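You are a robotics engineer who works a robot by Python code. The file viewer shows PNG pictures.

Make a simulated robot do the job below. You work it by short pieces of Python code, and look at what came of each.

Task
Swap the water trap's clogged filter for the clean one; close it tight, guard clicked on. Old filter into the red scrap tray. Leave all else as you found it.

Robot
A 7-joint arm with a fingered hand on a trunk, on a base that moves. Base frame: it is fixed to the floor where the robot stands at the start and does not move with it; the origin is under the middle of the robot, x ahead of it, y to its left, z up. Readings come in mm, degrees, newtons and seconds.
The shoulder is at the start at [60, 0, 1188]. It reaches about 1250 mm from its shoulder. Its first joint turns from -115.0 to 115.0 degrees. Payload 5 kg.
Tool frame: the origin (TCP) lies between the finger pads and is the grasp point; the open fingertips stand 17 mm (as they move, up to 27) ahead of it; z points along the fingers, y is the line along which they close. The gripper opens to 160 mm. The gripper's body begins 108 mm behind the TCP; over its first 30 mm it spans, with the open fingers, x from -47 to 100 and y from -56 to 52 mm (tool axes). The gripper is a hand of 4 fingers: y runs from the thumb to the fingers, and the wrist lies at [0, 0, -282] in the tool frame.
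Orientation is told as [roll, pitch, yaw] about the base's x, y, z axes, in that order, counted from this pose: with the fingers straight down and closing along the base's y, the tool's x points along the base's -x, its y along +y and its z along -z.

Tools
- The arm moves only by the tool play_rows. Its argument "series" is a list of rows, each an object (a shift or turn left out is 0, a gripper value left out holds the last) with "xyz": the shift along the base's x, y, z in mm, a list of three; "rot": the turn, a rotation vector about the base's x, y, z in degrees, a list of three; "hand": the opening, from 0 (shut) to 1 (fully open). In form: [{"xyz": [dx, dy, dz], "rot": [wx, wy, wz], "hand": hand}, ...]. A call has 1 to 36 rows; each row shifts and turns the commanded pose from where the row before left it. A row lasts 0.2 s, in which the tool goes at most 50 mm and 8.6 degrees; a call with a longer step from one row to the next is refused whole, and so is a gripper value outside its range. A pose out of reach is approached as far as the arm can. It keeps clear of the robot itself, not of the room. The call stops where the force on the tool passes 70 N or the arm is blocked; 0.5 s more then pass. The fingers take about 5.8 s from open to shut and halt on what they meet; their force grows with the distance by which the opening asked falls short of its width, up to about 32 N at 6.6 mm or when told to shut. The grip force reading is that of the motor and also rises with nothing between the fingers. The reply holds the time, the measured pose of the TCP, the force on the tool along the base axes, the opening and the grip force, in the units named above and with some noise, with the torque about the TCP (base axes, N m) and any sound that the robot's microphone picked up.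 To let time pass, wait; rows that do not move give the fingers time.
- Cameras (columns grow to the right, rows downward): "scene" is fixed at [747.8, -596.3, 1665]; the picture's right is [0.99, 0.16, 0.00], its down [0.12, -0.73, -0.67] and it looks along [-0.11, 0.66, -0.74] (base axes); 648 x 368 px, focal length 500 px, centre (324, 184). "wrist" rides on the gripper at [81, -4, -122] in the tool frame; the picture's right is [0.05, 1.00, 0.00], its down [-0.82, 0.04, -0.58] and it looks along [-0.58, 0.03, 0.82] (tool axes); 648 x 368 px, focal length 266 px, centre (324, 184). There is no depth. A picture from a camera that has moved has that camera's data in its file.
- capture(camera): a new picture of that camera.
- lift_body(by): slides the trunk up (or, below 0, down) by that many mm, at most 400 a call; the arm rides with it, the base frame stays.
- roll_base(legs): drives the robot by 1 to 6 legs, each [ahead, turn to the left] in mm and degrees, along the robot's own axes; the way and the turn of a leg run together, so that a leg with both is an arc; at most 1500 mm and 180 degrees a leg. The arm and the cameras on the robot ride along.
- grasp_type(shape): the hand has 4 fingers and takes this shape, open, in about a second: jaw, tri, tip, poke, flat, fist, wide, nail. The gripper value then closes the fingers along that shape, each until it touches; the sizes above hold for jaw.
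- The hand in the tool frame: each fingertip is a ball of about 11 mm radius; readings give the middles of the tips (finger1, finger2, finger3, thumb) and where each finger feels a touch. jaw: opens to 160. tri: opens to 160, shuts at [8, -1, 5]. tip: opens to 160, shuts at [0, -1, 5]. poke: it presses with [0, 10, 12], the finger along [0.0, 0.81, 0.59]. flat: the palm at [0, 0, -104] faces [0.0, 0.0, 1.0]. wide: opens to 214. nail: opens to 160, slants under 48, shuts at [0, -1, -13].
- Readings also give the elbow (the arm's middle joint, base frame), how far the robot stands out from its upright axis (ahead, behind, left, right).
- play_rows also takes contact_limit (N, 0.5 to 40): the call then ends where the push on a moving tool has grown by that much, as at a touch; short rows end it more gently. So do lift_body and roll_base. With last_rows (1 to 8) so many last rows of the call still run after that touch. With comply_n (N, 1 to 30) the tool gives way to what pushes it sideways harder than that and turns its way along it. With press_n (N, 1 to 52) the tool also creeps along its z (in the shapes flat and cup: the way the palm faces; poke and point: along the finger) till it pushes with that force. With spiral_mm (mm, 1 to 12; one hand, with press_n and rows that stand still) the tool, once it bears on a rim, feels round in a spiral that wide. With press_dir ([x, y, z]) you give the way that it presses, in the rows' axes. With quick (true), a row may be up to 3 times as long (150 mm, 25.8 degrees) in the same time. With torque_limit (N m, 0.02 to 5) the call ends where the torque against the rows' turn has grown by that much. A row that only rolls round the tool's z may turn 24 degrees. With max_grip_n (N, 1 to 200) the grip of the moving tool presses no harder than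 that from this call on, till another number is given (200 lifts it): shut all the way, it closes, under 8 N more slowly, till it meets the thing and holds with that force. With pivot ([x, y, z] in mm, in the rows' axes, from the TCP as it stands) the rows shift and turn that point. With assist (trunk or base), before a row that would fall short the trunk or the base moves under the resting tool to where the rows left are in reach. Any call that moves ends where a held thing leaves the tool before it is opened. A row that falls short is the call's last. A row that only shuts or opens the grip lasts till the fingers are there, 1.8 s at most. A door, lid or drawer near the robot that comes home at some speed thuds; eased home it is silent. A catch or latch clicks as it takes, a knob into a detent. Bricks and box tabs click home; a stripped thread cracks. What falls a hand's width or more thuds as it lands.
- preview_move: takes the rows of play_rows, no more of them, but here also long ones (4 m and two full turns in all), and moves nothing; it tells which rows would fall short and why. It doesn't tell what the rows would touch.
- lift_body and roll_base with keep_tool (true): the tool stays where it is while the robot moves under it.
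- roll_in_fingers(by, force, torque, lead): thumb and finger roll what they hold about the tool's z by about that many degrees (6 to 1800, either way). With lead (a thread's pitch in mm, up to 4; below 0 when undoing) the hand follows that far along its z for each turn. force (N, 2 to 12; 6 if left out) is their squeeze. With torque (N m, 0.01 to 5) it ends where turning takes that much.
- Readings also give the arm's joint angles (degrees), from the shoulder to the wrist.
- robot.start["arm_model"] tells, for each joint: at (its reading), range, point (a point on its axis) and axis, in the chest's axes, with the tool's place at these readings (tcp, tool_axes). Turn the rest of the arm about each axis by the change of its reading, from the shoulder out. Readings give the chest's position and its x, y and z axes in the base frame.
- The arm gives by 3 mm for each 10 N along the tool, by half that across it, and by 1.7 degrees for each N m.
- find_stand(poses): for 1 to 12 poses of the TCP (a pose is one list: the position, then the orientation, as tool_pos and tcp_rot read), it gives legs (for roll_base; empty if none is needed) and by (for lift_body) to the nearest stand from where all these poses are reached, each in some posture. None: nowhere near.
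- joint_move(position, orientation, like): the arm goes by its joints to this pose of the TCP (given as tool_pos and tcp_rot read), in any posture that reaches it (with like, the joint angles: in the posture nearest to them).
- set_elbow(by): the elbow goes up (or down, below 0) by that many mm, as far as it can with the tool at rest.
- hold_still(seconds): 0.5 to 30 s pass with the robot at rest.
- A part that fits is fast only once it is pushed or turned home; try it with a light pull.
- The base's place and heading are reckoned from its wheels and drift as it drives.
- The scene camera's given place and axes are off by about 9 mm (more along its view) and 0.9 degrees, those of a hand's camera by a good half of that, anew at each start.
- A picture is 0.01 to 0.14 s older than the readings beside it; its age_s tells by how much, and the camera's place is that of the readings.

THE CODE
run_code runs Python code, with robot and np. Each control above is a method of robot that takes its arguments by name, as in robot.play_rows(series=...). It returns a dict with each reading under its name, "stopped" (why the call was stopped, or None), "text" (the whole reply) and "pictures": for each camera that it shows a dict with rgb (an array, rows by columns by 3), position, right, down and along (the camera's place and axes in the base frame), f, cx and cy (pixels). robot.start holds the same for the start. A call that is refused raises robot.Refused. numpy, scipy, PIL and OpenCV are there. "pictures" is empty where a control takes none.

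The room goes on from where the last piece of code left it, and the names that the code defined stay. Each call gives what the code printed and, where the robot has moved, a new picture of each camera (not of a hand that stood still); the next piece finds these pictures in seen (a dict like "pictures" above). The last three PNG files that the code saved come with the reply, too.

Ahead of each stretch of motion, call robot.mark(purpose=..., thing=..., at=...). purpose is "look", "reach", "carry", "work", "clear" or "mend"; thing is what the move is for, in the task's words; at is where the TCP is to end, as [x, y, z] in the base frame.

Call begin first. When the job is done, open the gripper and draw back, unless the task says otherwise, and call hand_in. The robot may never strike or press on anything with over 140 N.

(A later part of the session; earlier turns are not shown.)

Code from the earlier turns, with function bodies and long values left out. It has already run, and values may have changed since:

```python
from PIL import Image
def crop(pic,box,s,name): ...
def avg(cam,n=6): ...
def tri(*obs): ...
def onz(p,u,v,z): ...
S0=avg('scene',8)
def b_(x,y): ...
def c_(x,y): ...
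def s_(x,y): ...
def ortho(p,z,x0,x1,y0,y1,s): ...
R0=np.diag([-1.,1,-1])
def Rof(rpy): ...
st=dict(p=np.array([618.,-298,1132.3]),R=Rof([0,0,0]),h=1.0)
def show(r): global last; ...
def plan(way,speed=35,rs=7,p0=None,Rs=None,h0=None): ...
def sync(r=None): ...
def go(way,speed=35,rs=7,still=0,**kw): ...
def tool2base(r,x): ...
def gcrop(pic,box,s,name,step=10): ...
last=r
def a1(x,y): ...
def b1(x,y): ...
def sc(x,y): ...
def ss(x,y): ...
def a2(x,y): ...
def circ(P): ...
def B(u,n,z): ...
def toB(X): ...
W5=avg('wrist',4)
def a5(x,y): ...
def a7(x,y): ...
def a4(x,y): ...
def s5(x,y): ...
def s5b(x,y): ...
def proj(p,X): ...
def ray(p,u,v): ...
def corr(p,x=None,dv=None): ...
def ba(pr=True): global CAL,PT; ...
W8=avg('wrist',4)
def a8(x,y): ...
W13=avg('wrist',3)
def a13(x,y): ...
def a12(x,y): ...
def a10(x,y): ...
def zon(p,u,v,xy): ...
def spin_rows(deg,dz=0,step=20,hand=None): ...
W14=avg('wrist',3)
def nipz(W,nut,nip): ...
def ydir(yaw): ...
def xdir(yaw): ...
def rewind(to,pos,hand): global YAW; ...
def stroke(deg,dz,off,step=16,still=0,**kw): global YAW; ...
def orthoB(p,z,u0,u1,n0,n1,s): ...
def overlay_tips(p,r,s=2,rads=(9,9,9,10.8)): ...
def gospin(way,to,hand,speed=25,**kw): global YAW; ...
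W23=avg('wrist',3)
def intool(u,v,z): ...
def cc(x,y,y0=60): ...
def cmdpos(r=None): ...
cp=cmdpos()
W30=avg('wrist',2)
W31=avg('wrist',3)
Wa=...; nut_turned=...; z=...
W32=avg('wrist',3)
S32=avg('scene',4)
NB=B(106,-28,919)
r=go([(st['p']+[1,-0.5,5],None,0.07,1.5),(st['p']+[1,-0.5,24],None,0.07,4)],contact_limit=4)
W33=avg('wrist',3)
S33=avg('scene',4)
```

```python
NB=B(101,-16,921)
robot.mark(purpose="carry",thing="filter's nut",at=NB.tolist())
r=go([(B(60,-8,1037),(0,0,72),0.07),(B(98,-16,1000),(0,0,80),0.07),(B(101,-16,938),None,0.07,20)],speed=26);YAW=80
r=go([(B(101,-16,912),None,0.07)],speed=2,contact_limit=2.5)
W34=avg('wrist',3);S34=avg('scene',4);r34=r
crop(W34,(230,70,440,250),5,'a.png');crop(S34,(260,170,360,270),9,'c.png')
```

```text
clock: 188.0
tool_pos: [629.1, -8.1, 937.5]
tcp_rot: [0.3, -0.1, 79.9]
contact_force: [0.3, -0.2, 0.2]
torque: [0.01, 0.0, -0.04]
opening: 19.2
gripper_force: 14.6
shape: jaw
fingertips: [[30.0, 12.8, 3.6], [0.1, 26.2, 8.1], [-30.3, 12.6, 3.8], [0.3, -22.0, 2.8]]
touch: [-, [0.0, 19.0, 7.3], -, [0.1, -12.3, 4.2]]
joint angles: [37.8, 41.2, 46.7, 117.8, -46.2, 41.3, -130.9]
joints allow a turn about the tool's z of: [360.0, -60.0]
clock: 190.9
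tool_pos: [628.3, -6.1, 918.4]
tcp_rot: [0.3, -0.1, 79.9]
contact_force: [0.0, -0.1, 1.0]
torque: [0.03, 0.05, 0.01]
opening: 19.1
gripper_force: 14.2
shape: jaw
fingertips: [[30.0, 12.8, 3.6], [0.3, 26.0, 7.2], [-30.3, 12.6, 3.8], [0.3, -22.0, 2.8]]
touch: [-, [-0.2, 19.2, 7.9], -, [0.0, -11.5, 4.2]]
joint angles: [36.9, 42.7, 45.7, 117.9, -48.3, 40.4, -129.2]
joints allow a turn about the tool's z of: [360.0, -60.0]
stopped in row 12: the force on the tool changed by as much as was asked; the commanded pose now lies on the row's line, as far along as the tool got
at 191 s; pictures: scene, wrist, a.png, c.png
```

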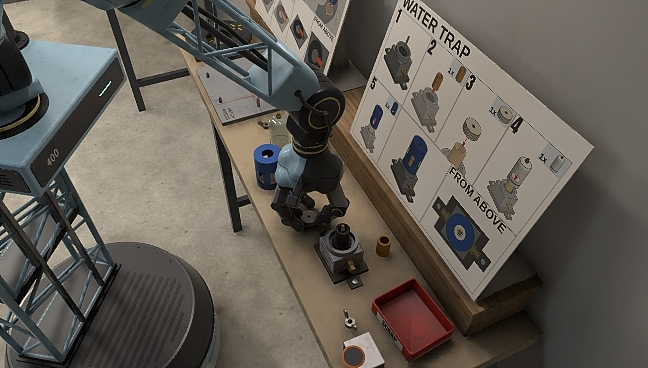

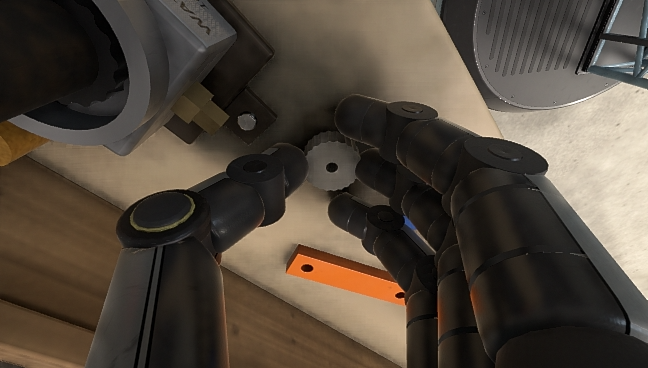

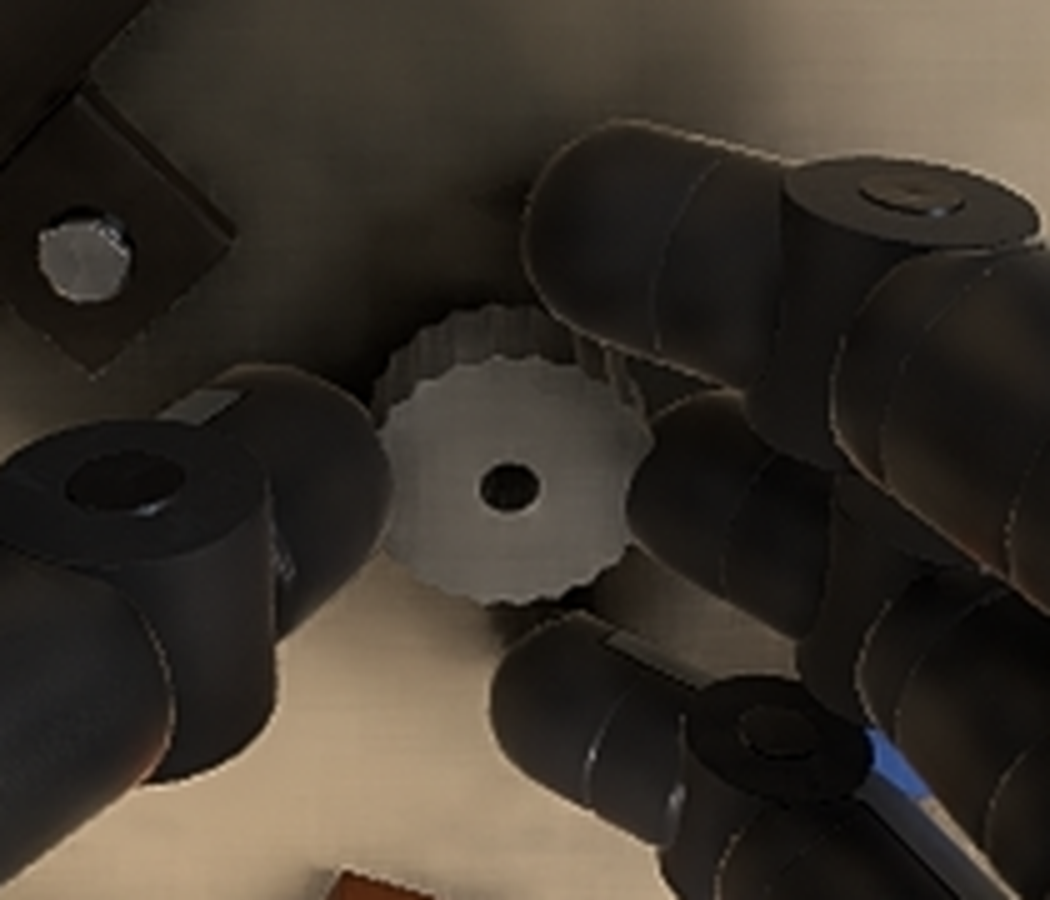

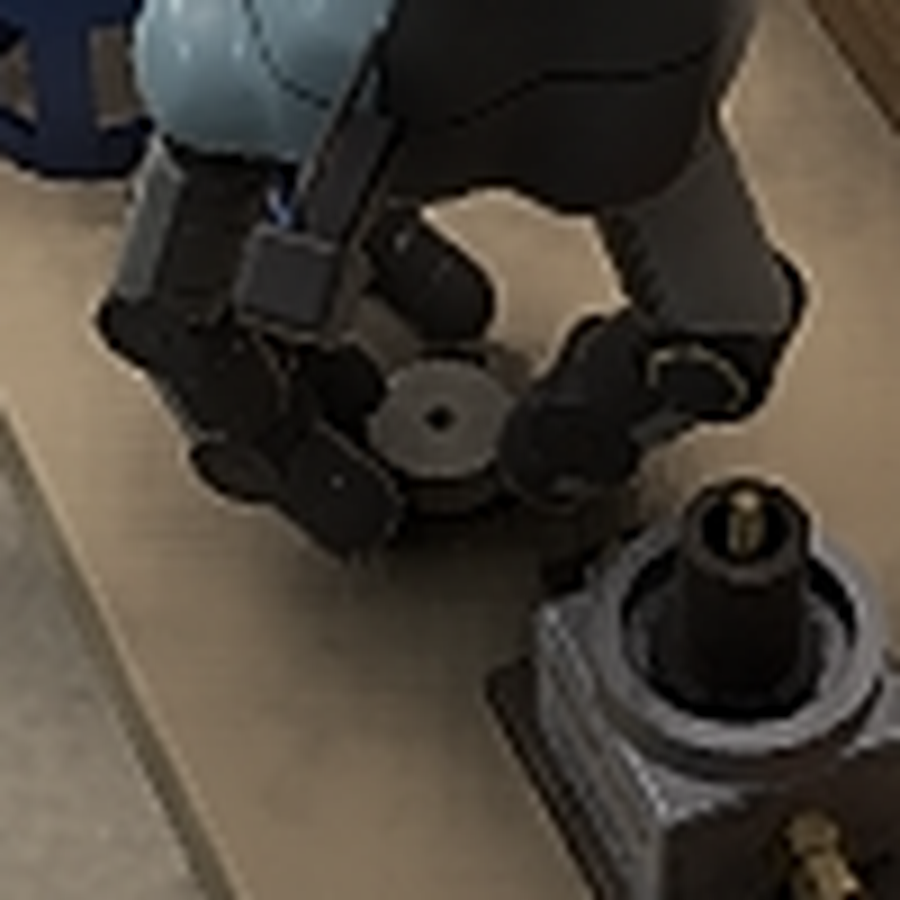

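```python
st.update(p=B(101,-16,918.6),R=Rof([0,0,80]))
robot.mark(purpose="clear",thing="filter's nut",at=B(101,-16,960).tolist())
r=robot.play_rows(series=[dict(hand=0.26)]);show(r);st['h']=0.26
W35=avg('wrist',3);r35=r
robot.mark(purpose="reach",thing="clogged filter",at=B(0,0,990).tolist())
r=go([(B(101,-16,950),None,0.26,16),(B(90,-14,1015),(0,0,72),0.26),(B(45,-7,1040),(0,0,58),0.26),(B(0,0,1035)-2*ydir(46),(0,0,46),0.26)],speed=26);YAW=46
W36=avg('wrist',3);S36=avg('scene',4);r36=r
crop(W35,(230,70,440,250),5,'a.png');crop(W36,(230,40,480,220),5,'b.png');crop(S36,(280,170,400,290),8,'c.png')
```

```text
clock: 192.6
tool_pos: [628.5, -6.1, 918.4]
tcp_rot: [0.2, -0.1, 79.9]
contact_force: [-0.6, -0.2, 0.4]
mean force: [0.26, -0.11, 0.32]
torque: [0.02, -0.06, -0.01]
opening: 41.9
gripper_force: 0.0
shape: jaw
fingertips: [[30.6, 30.7, 6.1], [-0.3, 31.9, 6.0], [-29.4, 31.2, 6.0], [-0.2, -32.4, 4.1]]
joint angles: [36.9, 42.7, 45.7, 117.9, -48.4, 40.3, -129.1]
joints allow a turn about the tool's z of: [360.0, -60.0]
clock: 195.1
tool_pos: [698.7, -82.5, 1034.7]
tcp_rot: [0.4, -0.1, 46.4]
contact_force: [-0.2, 0.3, -0.1]
torque: [0.01, -0.01, -0.01]
opening: 41.9
gripper_force: 0.0
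shape: jaw
fingertips: [[30.6, 30.7, 6.1], [-0.3, 31.9, 6.0], [-29.4, 31.2, 6.0], [-0.2, -32.4, 4.1]]
joint angles: [40.9, 37.1, 45.3, 104.3, -32.3, 52.6, -117.3]
joints allow a turn about the tool's z of: [360.0, -80.0]
at 195 s; pictures: scene, wrist, a.png, b.png, c.png
```

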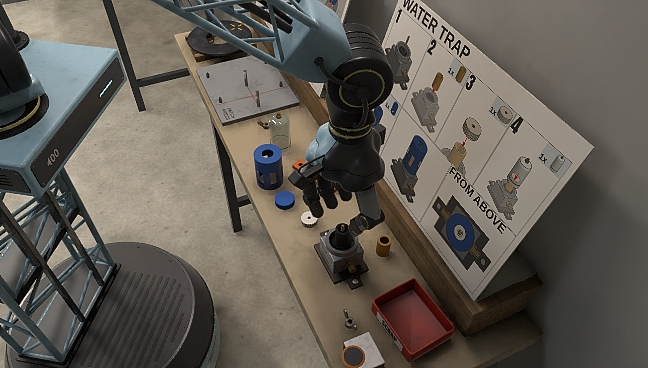

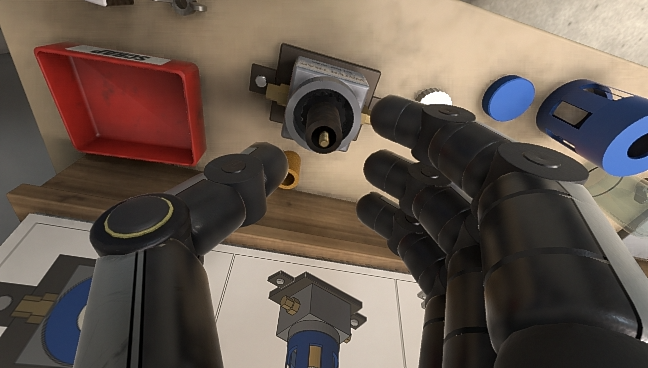

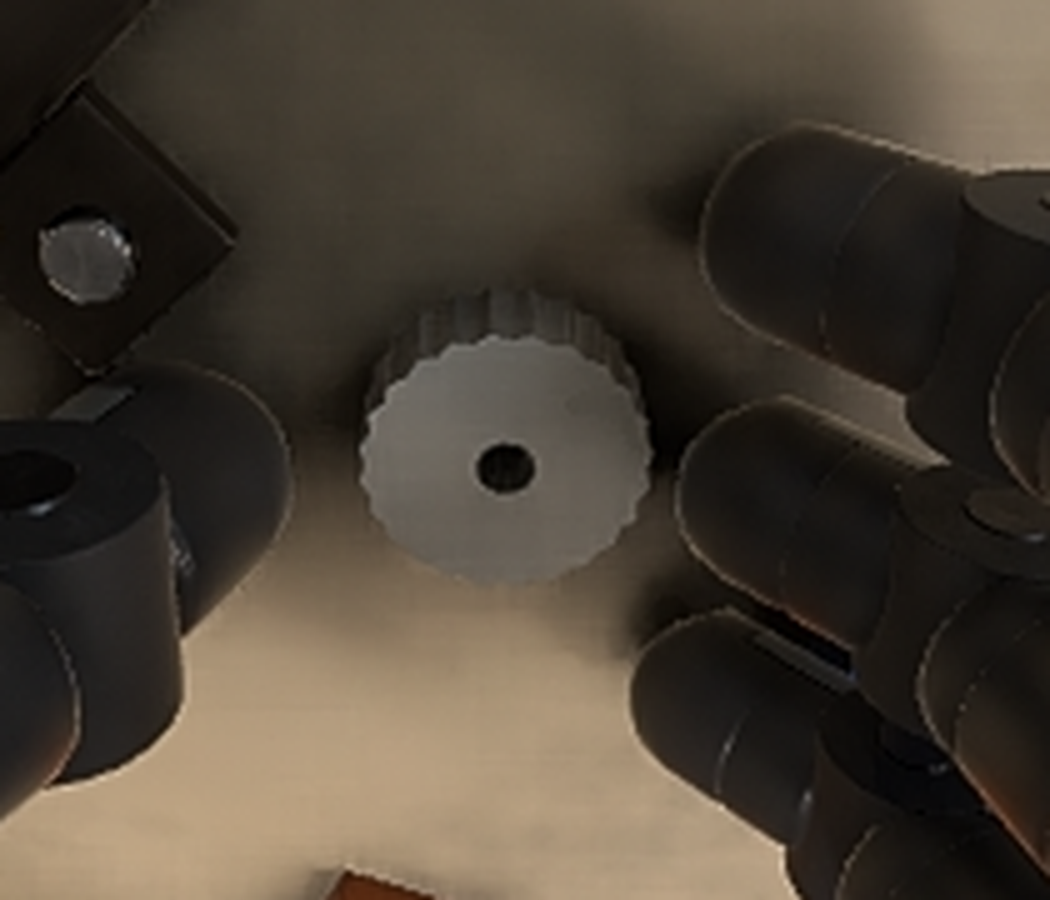

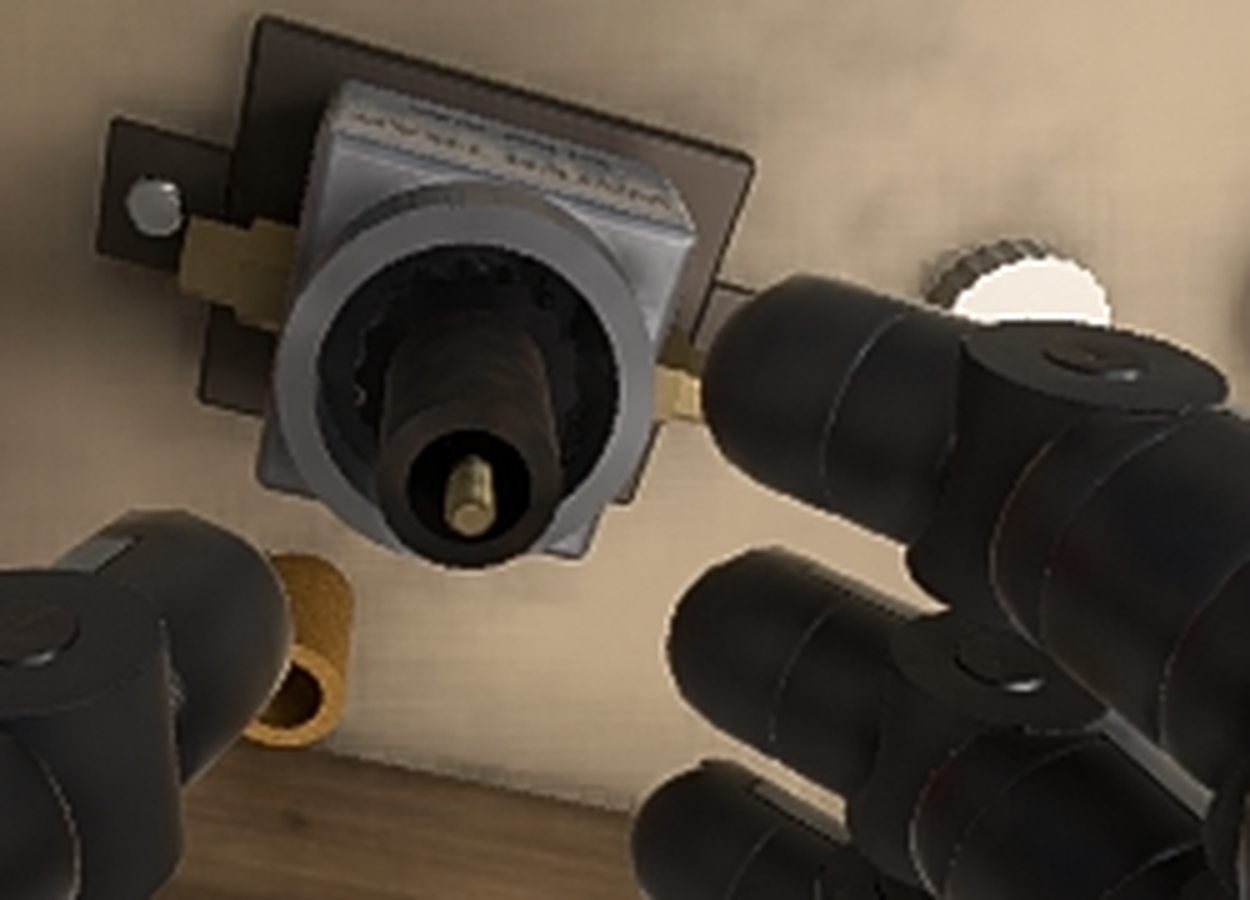

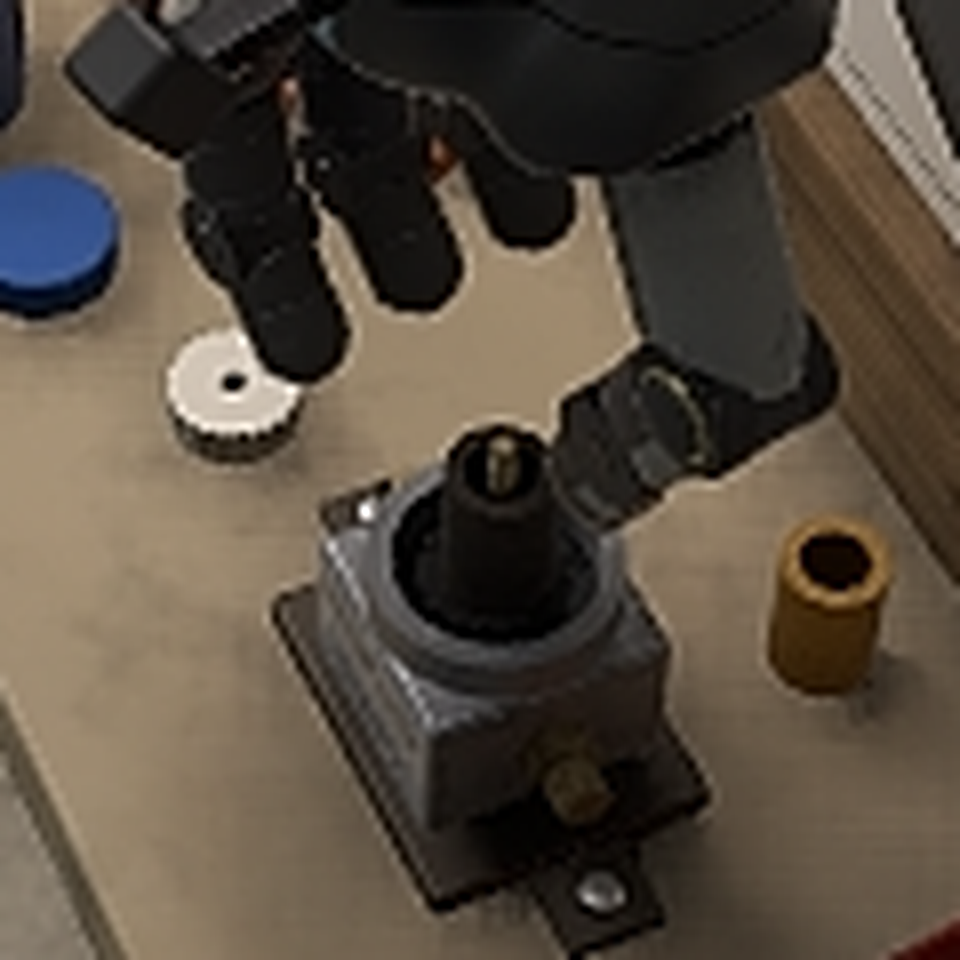

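```python
def a36(x,y):return (corr(W36),230+x/5,40+y/5)
qS=corr(S0)
def qs(x,y):return (qS,280+x/8,170+y/8)
print('stud',tri(a36(469,518),qs(502,444)),'old top',tri(a36(469,488),qs(499,472)))
print('collar',tri(a36(466,375),qs(494,557)))
print('nut on bench',tri((corr(W35),230+506/5,70+468/5),qs(233,383)))
crop(W36,(20,30,220,180),5,'a.png');crop(S36,(365,270,465,368),9,'b.png')
for a,b in[((672,541),(200,164)),((464,655),(191,70)),((657,930),(35,50)),((872,795),(80,152))]:
    X=tri((qS,280+a[0]/5,170+a[1]/5),(corr(W36),*b));print(X,toB(X[0]))
print('new filter',tri((corr(W14),229,50.5),(corr(W13),*a13(88,274)[1:]),(corr(W8),*a8(427,494)[1:]),(corr(W5),*a5(198,961)[1:]),(corr(W23),214.6,74)))
print('port',toB(tri(a36(181,258),qs(585,803))[0]))
```

```text
stud (array([ 698.8,  -82.8, 1002.1]), [0.4, 0.4]) old top (array([698.7, -82.7, 992.6]), [0.1, 0.1])
collar (array([697.5, -84.9, 963.2]), [2.0, 2.0])
nut on bench (array([626.9,  -9.2, 917.1]), [0.2, 0.2])
(array([ 830.9, -117.7,  928.1]), [0.6, 0.6]) [-102.9   89.   928.1]
(array([ 763.2, -173.2,  925.8]), [2.2, 2.2]) [-111.     1.8  925.8]
(array([ 832.5, -258.1,  932.9]), [0.8, 0.8]) [-220.1   11.8  932.9]
(array([ 898.1, -201.3,  932.7]), [1.6, 1.6]) [-209.7   98.   932.7]
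new filter (array([774.5, -52. , 936.8]), [0.3, 0.4, 1.4, 0.7, 0.8])
port [-48.5  -1.6 933.8]
at 195 s; pictures: a.png, b.png
```

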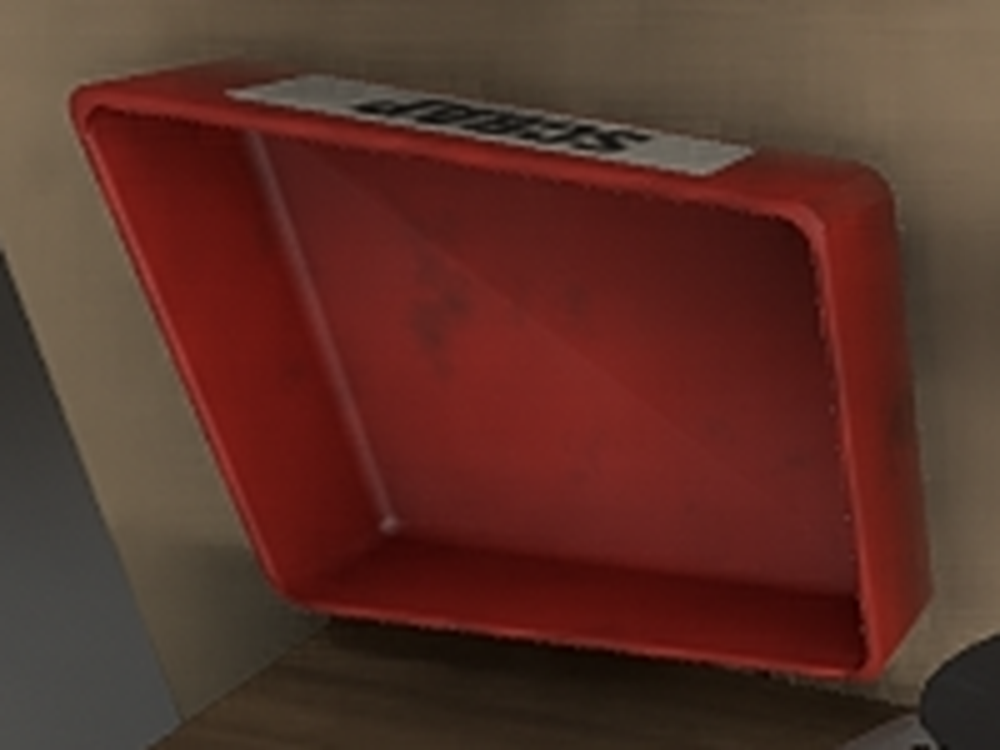

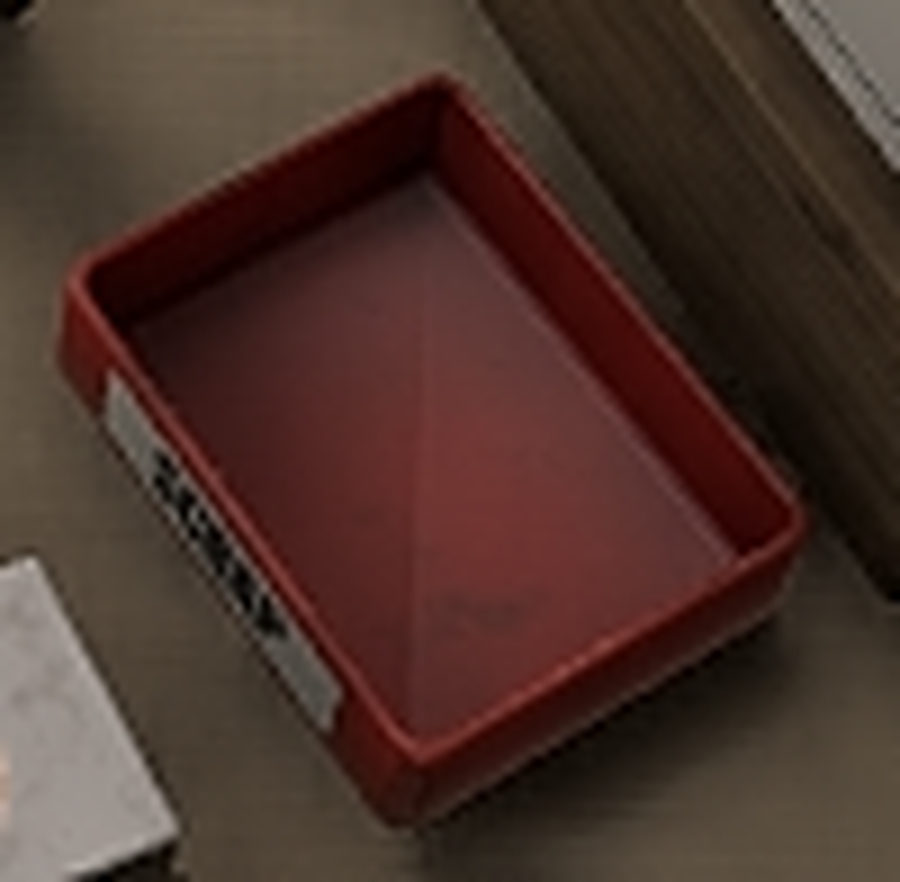

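```python
FP=B(0,0,992)-2*ydir(46)
r=go([(FP,None,0.24)],speed=14)
W37=avg('wrist',2);r37=r
r=robot.play_rows(series=[dict(hand=0.03)],max_grip_n=12);show(r);st['h']=0.03
W38=avg('wrist',2);r38=r
assert r['gripper_force']>6
robot.mark(purpose="carry",thing="clogged filter",at=B(-162,50,940).tolist())
r=go([(FP+[0,0,8],None,0.03,2),(FP+[0,0,60],None,0.03,5)],contact_limit=6)
W39=avg('wrist',3);S39=avg('scene',4);r39=r
crop(W38,(250,80,410,230),6,'a.png');crop(W39,(250,50,410,200),6,'b.png');crop(S39,(300,170,400,280),8,'c.png')
```

```text
clock: 196.5
tool_pos: [700.9, -83.6, 991.3]
tcp_rot: [0.4, -0.1, 45.9]
contact_force: [-0.3, -0.4, 0.5]
torque: [0.02, 0.03, 0.03]
opening: 39.8
gripper_force: 0.1
shape: jaw
fingertips: [[30.2, 30.6, 6.0], [0.2, 30.2, 5.9], [-29.7, 30.1, 5.7], [-0.1, -33.0, 4.7]]
joint angles: [39.0, 40.0, 42.6, 105.1, -34.8, 49.0, -115.1]
joints allow a turn about the tool's z of: [360.0, -80.0]
clock: 198.1
tool_pos: [700.7, -83.7, 991.5]
tcp_rot: [0.4, 0.0, 45.9]
contact_force: [-0.4, 0.5, -0.2]
mean force: [-0.37, 0.21, 0.07]
torque: [0.04, 0.0, -0.05]
opening: 21.1
gripper_force: 12.0
shape: jaw
fingertips: [[30.3, 16.2, 3.5], [0.2, 23.2, 6.8], [-29.5, 14.5, 5.3], [-0.5, -19.4, 1.9]]
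touch: [-, [-0.6, 14.7, 5.9], -, [-0.1, -8.4, 3.0]]
joint angles: [39.0, 40.0, 42.6, 105.1, -34.8, 49.0, -115.1]
joints allow a turn about the tool's z of: [360.0, -80.0]
clock: 201.6
tool_pos: [701.1, -83.1, 1052.1]
tcp_rot: [0.4, 0.0, 45.9]
contact_force: [-0.5, -0.9, 0.1]
torque: [-0.03, -0.02, -0.05]
opening: 15.4
gripper_force: 12.3
shape: jaw
fingertips: [[30.5, 12.1, 4.1], [0.2, 23.2, 6.8], [-30.3, 12.1, 4.1], [1.1, -19.2, 3.9]]
touch: [-, [0.2, 14.3, 6.5], -, [-0.6, -9.0, 3.7]]
joint angles: [41.1, 35.9, 45.7, 103.3, -30.9, 54.2, -118.0]
joints allow a turn about the tool's z of: [360.0, -80.0]
at 202 s; pictures: scene, wrist, a.png, b.png, c.png
```

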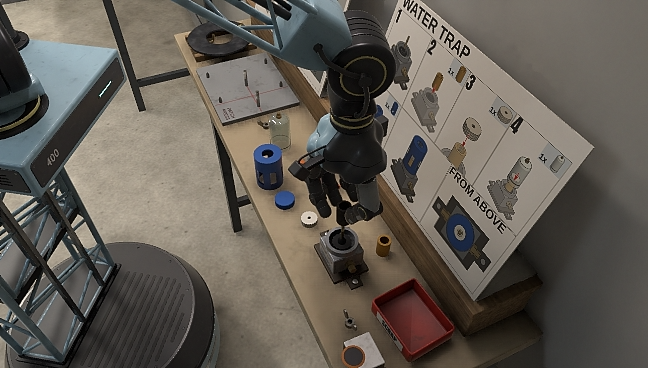

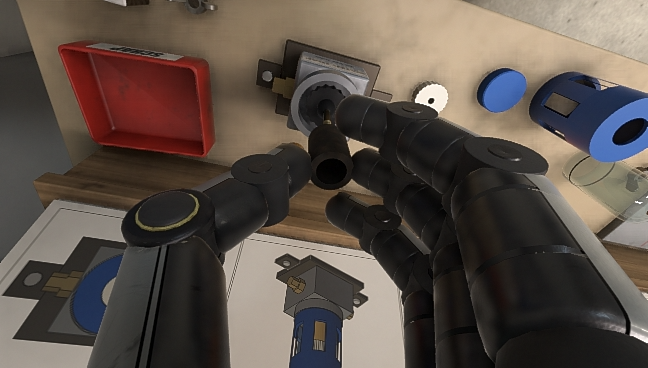

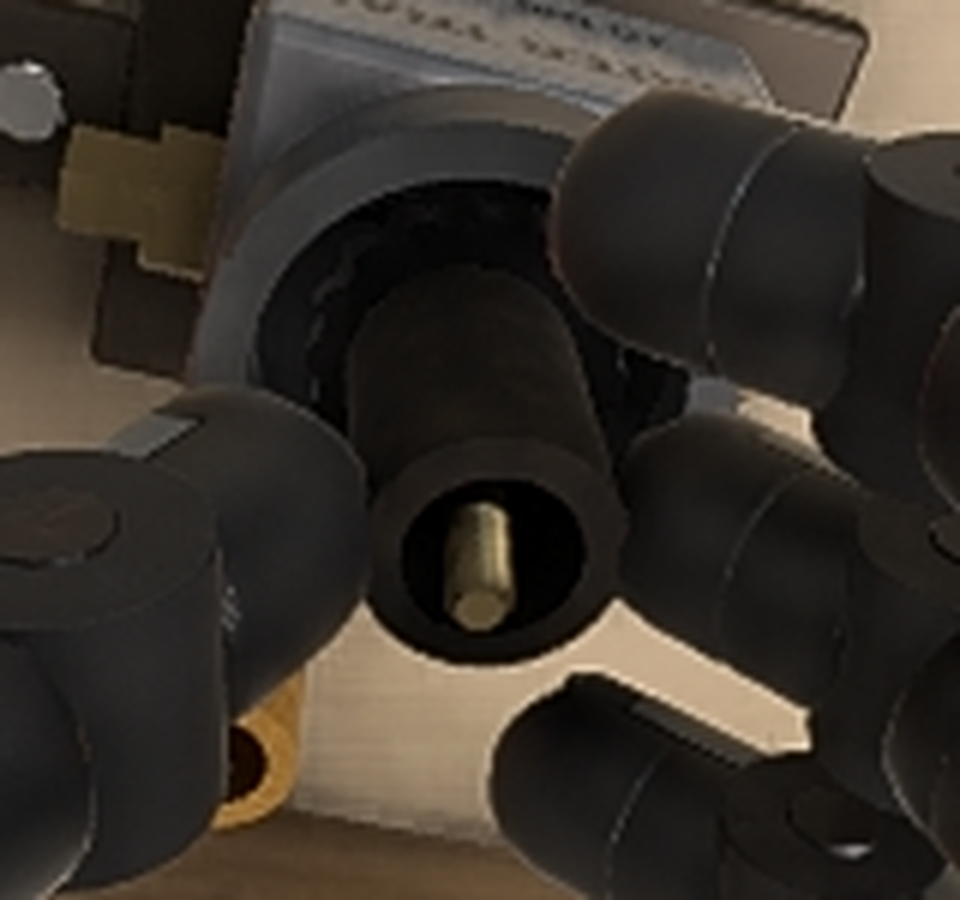

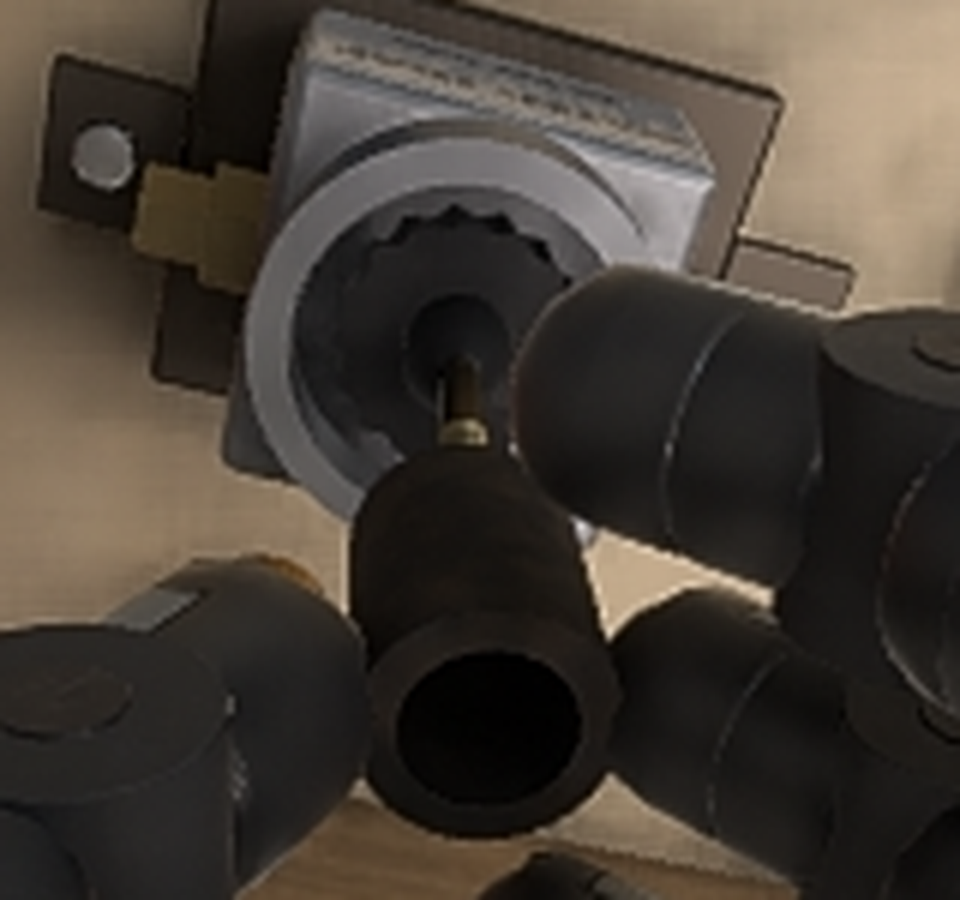

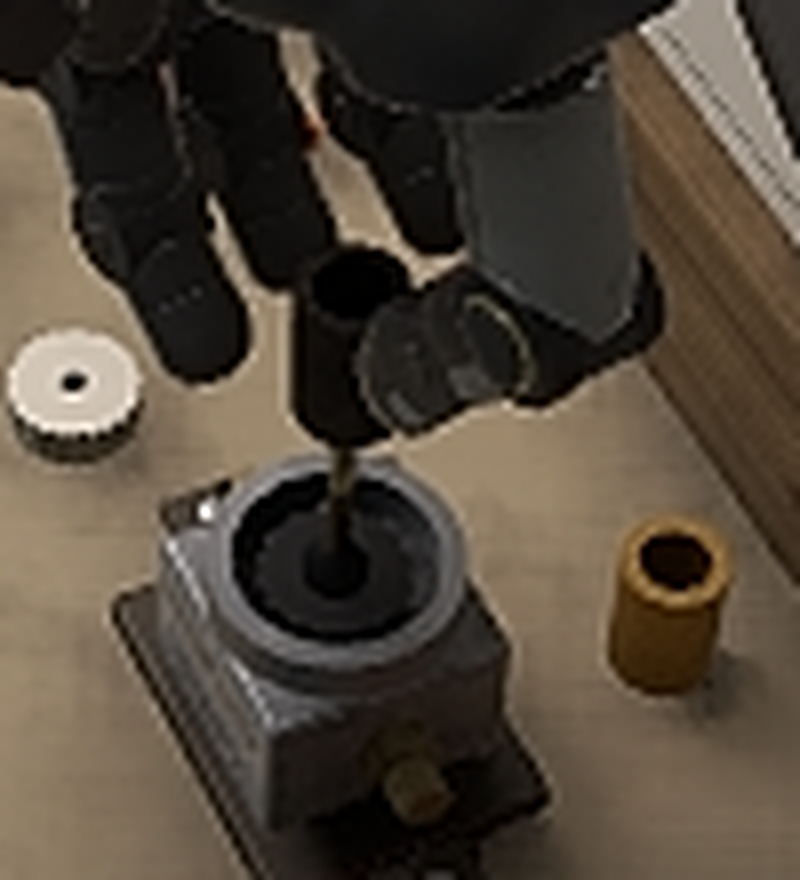

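```python
r=go([(B(-60,18,1052),(0,0,43),0.03),(B(-145,46,1020),(0,0,39.5),0.03),(B(-161,50,990),None,0.03),(B(-161,50,958),None,0.03,16)],speed=28);YAW=39.5
r=go([(B(-161,50,934),None,0.03)],speed=2.5,contact_limit=2.5)
W40=avg('wrist',3);S40=avg('scene',4);r40=r
crop(S40,(350,240,470,368),7,'c.png')
```

```text
clock: 204.0
tool_pos: [830.1, -187.3, 959.9]
tcp_rot: [-0.1, -0.1, 39.5]
contact_force: [-0.6, -1.3, -0.6]
torque: [-0.01, 0.01, -0.02]
opening: 15.0
gripper_force: 11.9
shape: jaw
fingertips: [[29.8, 12.1, 3.3], [0.2, 23.2, 6.8], [-30.3, 12.1, 4.1], [1.1, -19.2, 3.9]]
touch: [-, [0.5, 15.5, 6.5], -, [-0.3, -8.9, 4.5]]
joint angles: [36.2, 54.5, 38.3, 79.4, -36.2, 58.5, -120.1]
joints allow a turn about the tool's z of: [350.0, -60.0]
clock: 206.4
tool_pos: [831.0, -187.0, 941.5]
tcp_rot: [-0.1, -0.1, 39.5]
contact_force: [0.1, 0.1, 1.6]
torque: [-0.02, 0.02, -0.01]
opening: 14.8
gripper_force: 11.9
shape: jaw
fingertips: [[29.8, 12.1, 3.3], [0.1, 22.0, 6.5], [-30.3, 12.1, 4.1], [-0.3, -19.9, 4.4]]
touch: [-, [0.2, 14.1, 6.5], -, [0.2, -10.2, 3.8]]
joint angles: [35.7, 55.6, 37.7, 79.5, -36.7, 57.2, -119.8]
joints allow a turn about the tool's z of: [350.0, -60.0]
stopped in row 9: the force on the tool changed by as much as was asked; the commanded pose now lies on the row's line, as far along as the tool got
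at 206 s; pictures: scene, wrist, c.png
```

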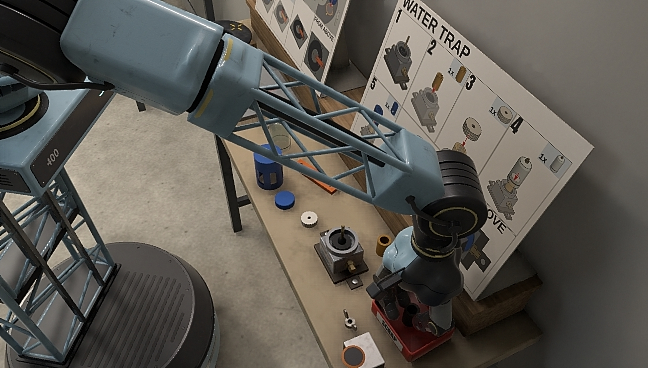

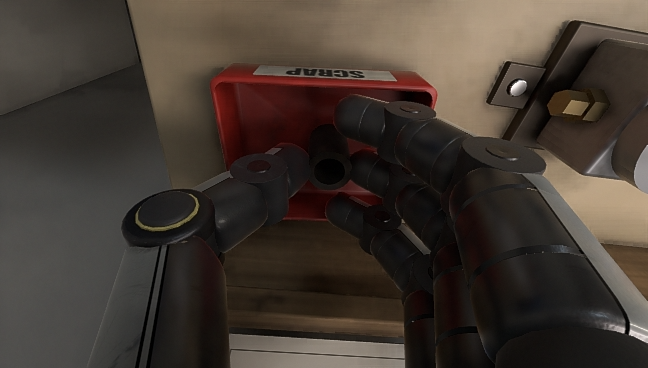

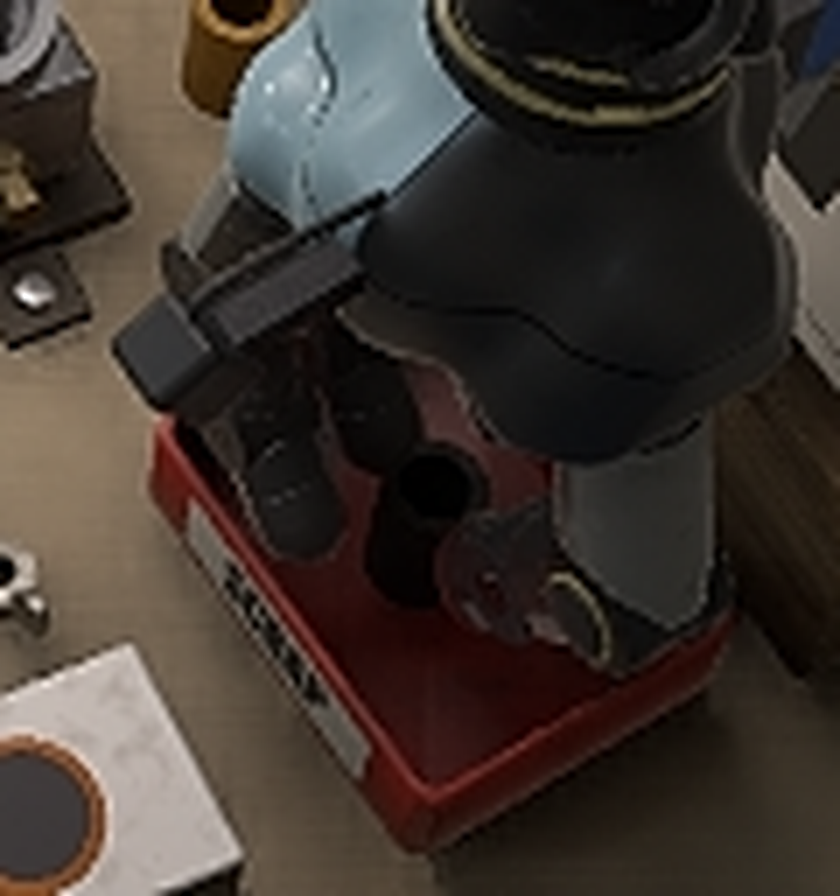

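```python
st.update(p=B(-161,50,941.5),R=Rof([0,0,39.5]))
robot.mark(purpose="clear",thing="clogged filter",at=B(-155,50,1025).tolist())
r=robot.play_rows(series=[dict(hand=0.22)]);show(r);st['h']=0.22
r=go([(B(-161,50,975),None,0.22,16),(B(-155,50,1025),None,0.22)],speed=28)
NF=np.array([774.5,-52.0]);RF=(0,-12,42)
def tcp_for(X,rpy,off):return np.array(X,float)-Rof(rpy).as_matrix()@R0@np.array(off,float)
FG=tcp_for([*NF,927],RF,(0,0.8,5))
robot.mark(purpose="reach",thing="clean filter",at=FG.tolist())
r=robot.grasp_type(shape='tip');show(r);st['h']=1
r=go([(B(-110,58,1040),(0,-12,42),0.27),(B(-35,72,1030),RF,0.27),(FG+[0,0,55],RF,0.27,14)],speed=16,rs=4)
W41=avg('wrist',3);S41=avg('scene',4);r41=r
crop(W41,(250,60,410,210),6,'a.png');crop(S41,(280,130,470,368),4,'c.png')
```

```text
clock: 207.8
tool_pos: [830.9, -187.1, 941.1]
tcp_rot: [-0.1, -0.1, 39.5]
contact_force: [-0.3, -0.7, 0.3]
mean force: [-0.11, 0.13, 0.59]
torque: [-0.02, 0.01, -0.01]
opening: 34.8
gripper_force: 0.2
shape: jaw
fingertips: [[30.1, 27.5, 6.4], [0.1, 28.6, 6.3], [-29.5, 27.2, 6.4], [0.2, -29.2, 4.0]]
joint angles: [35.7, 55.6, 37.6, 79.5, -36.7, 57.2, -119.7]
joints allow a turn about the tool's z of: [350.0, -60.0]
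clock: 209.3
tool_pos: [828.2, -182.4, 1026.2]
tcp_rot: [-0.2, -0.1, 39.5]
contact_force: [-0.5, -0.6, 0.1]
torque: [-0.02, -0.01, 0.01]
opening: 34.6
gripper_force: 0.0
shape: jaw
fingertips: [[30.1, 27.5, 6.4], [0.2, 27.9, 6.4], [-30.3, 28.4, 5.6], [0.2, -29.2, 4.0]]
joint angles: [36.7, 50.0, 39.9, 78.8, -33.4, 63.0, -121.3]
joints allow a turn about the tool's z of: [350.0, -60.0]
clock: 210.2
tool_pos: [828.4, -182.5, 1025.7]
tcp_rot: [-0.1, -0.1, 39.5]
contact_force: [-0.4, 1.3, 0.6]
torque: [-0.04, 0.0, 0.02]
opening: 158.8
gripper_force: 0.1
shape: tip
fingertips: [[29.9, 115.8, -7.9], [-0.1, 88.8, 7.6], [-29.2, 121.4, -12.1], [-0.5, -89.1, 6.2]]
joint angles: [36.7, 50.0, 39.9, 78.8, -33.4, 63.1, -121.4]
clock: 213.3
tool_pos: [773.9, -53.8, 987.8]
tcp_rot: [0.0, -12.2, 42.0]
contact_force: [0.2, -0.4, 0.9]
torque: [-0.03, 0.01, 0.03]
opening: 42.5
gripper_force: 0.2
shape: tip
fingertips: [[30.1, 123.6, -13.9], [-1.1, 30.8, 5.3], [-30.0, 124.1, -13.9], [0.6, -35.2, 4.0]]
joint angles: [38.8, 44.1, 43.6, 100.5, -31.4, 40.1, -115.2]
joints allow a turn about the tool's z of: [360.0, -80.0]
at 213 s; pictures: scene, wrist, a.png, c.png
```

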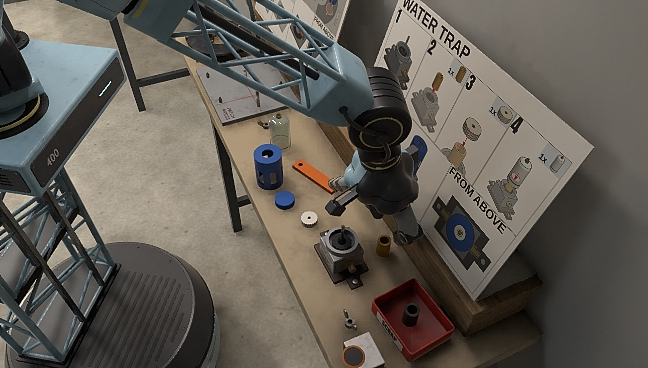

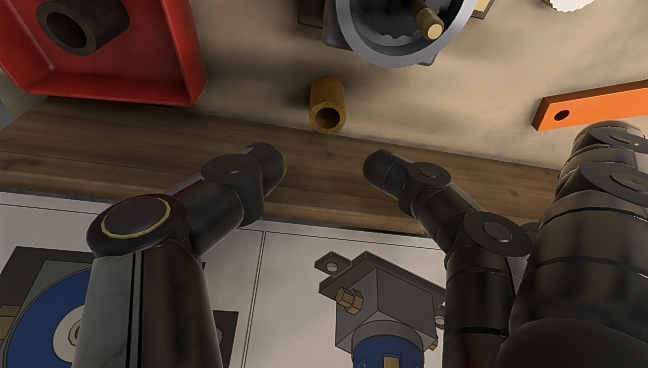

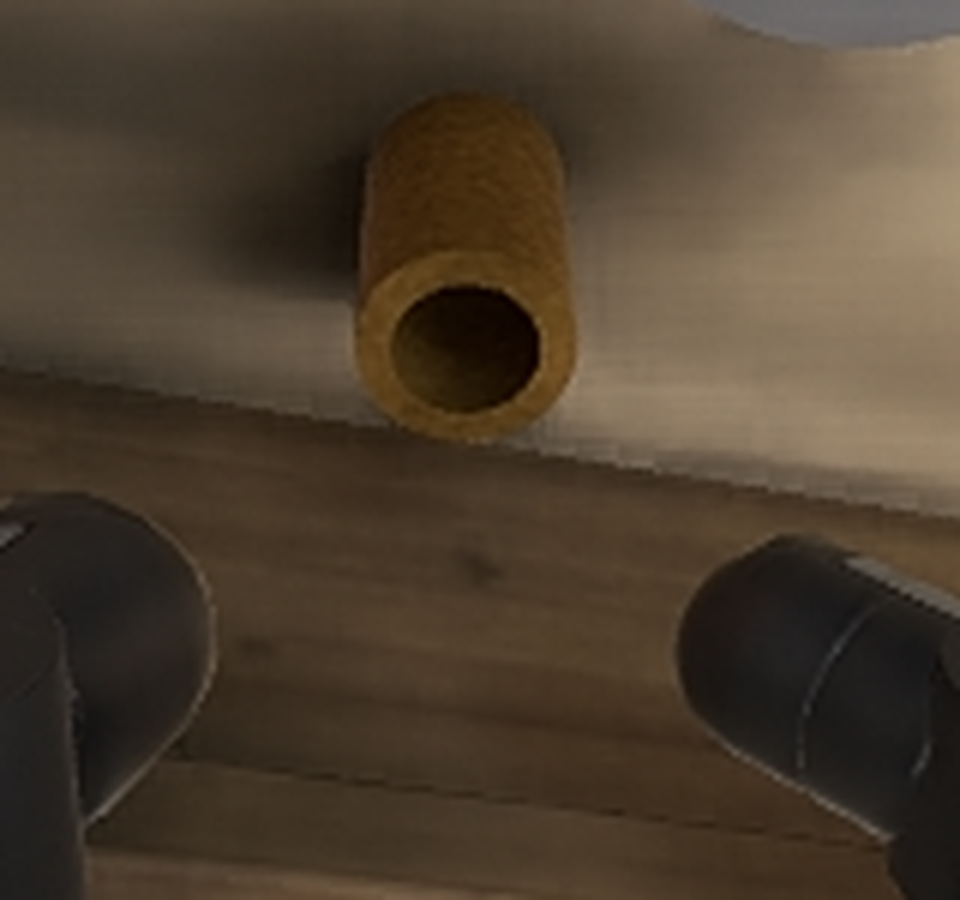

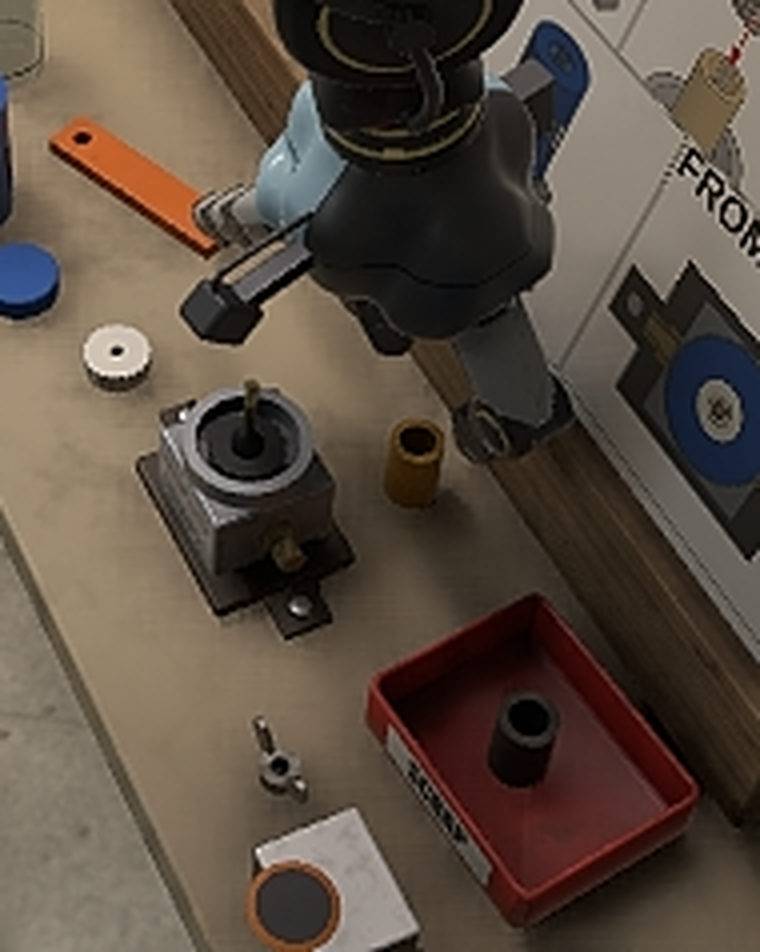

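```python
X=onz(corr(W41),250+466/6,60+350/6,937);print(X,FG)
r=go([(FG,RF,0.24)],speed=5,contact_limit=3)
W42=avg('wrist',3);r42=r
crop(W42,(270,100,390,220),8,'a.png')
print(proj(corr(W42),[*NF,937]))
```

```text
[773.7 -50.9 937. ] [774.262762   -53.29011624 931.890738  ]
clock: 216.2
tool_pos: [774.7, -53.2, 931.9]
tcp_rot: [0.0, -12.2, 42.2]
contact_force: [0.0, -1.1, 0.1]
torque: [0.02, -0.05, 0.0]
opening: 38.7
gripper_force: 0.0
shape: tip
fingertips: [[29.5, 120.4, -10.7], [-0.6, 29.8, 7.0], [-30.1, 118.8, -10.1], [-0.3, -32.3, 3.1]]
joint angles: [36.5, 47.7, 40.1, 101.2, -34.2, 35.4, -113.5]
joints allow a turn about the tool's z of: [360.0, -80.0]
[324.93981633 178.25517832]
at 216 s; pictures: scene, wrist, a.png
```

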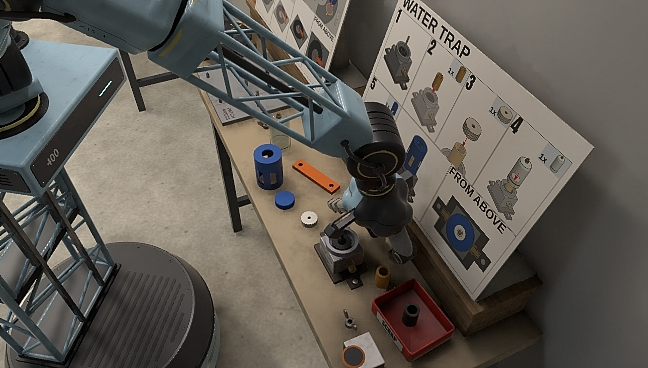

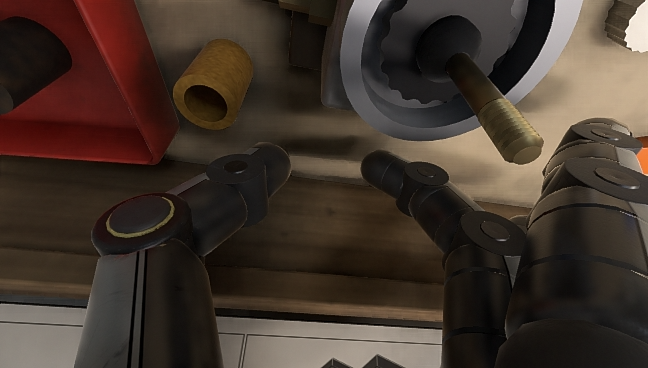

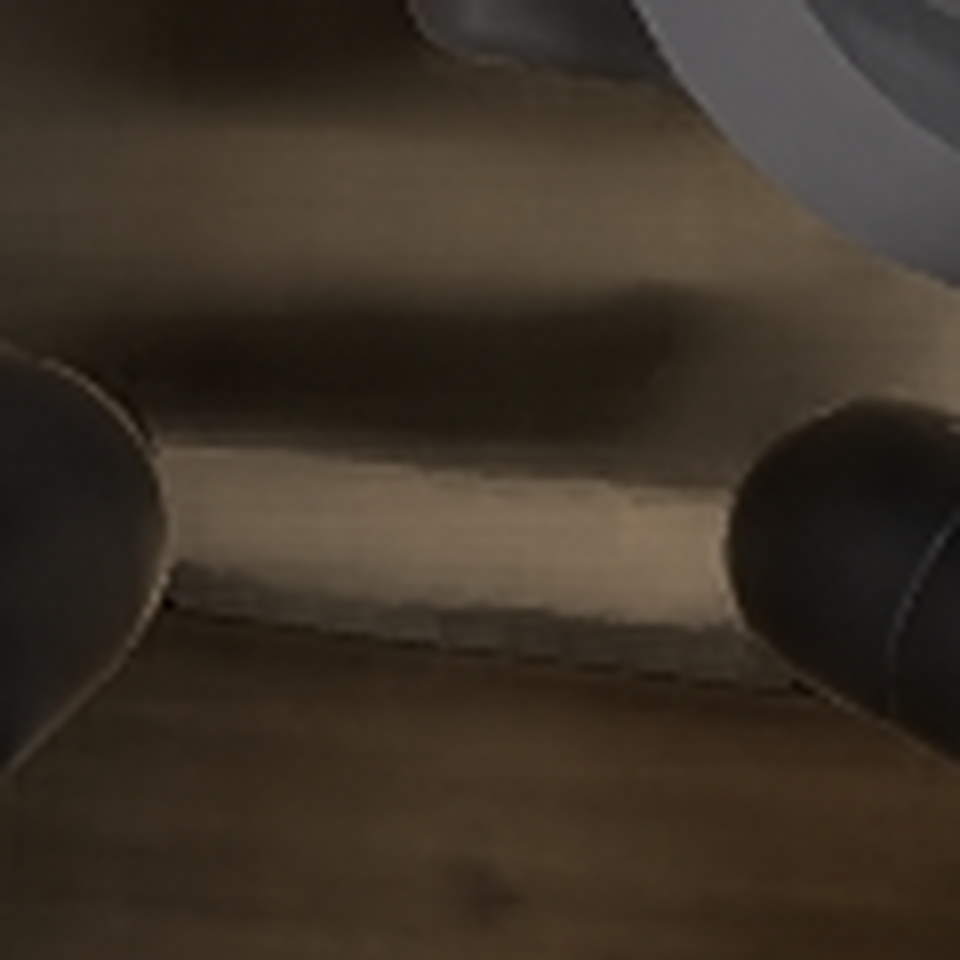

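```python
S42=avg('scene',6)
crop(W42,(130,10,330,170),6,'a.png');crop(S42,(335,240,435,320),11,'b.png')
Image.fromarray(np.concatenate([orthoB(corr(W42),902,-150,60,-50,130,4),orthoB(corr(S42),902,-150,60,-50,130,4)],1)).save('c.png')
```

```text
at 216 s; pictures: a.png, b.png, c.png
```

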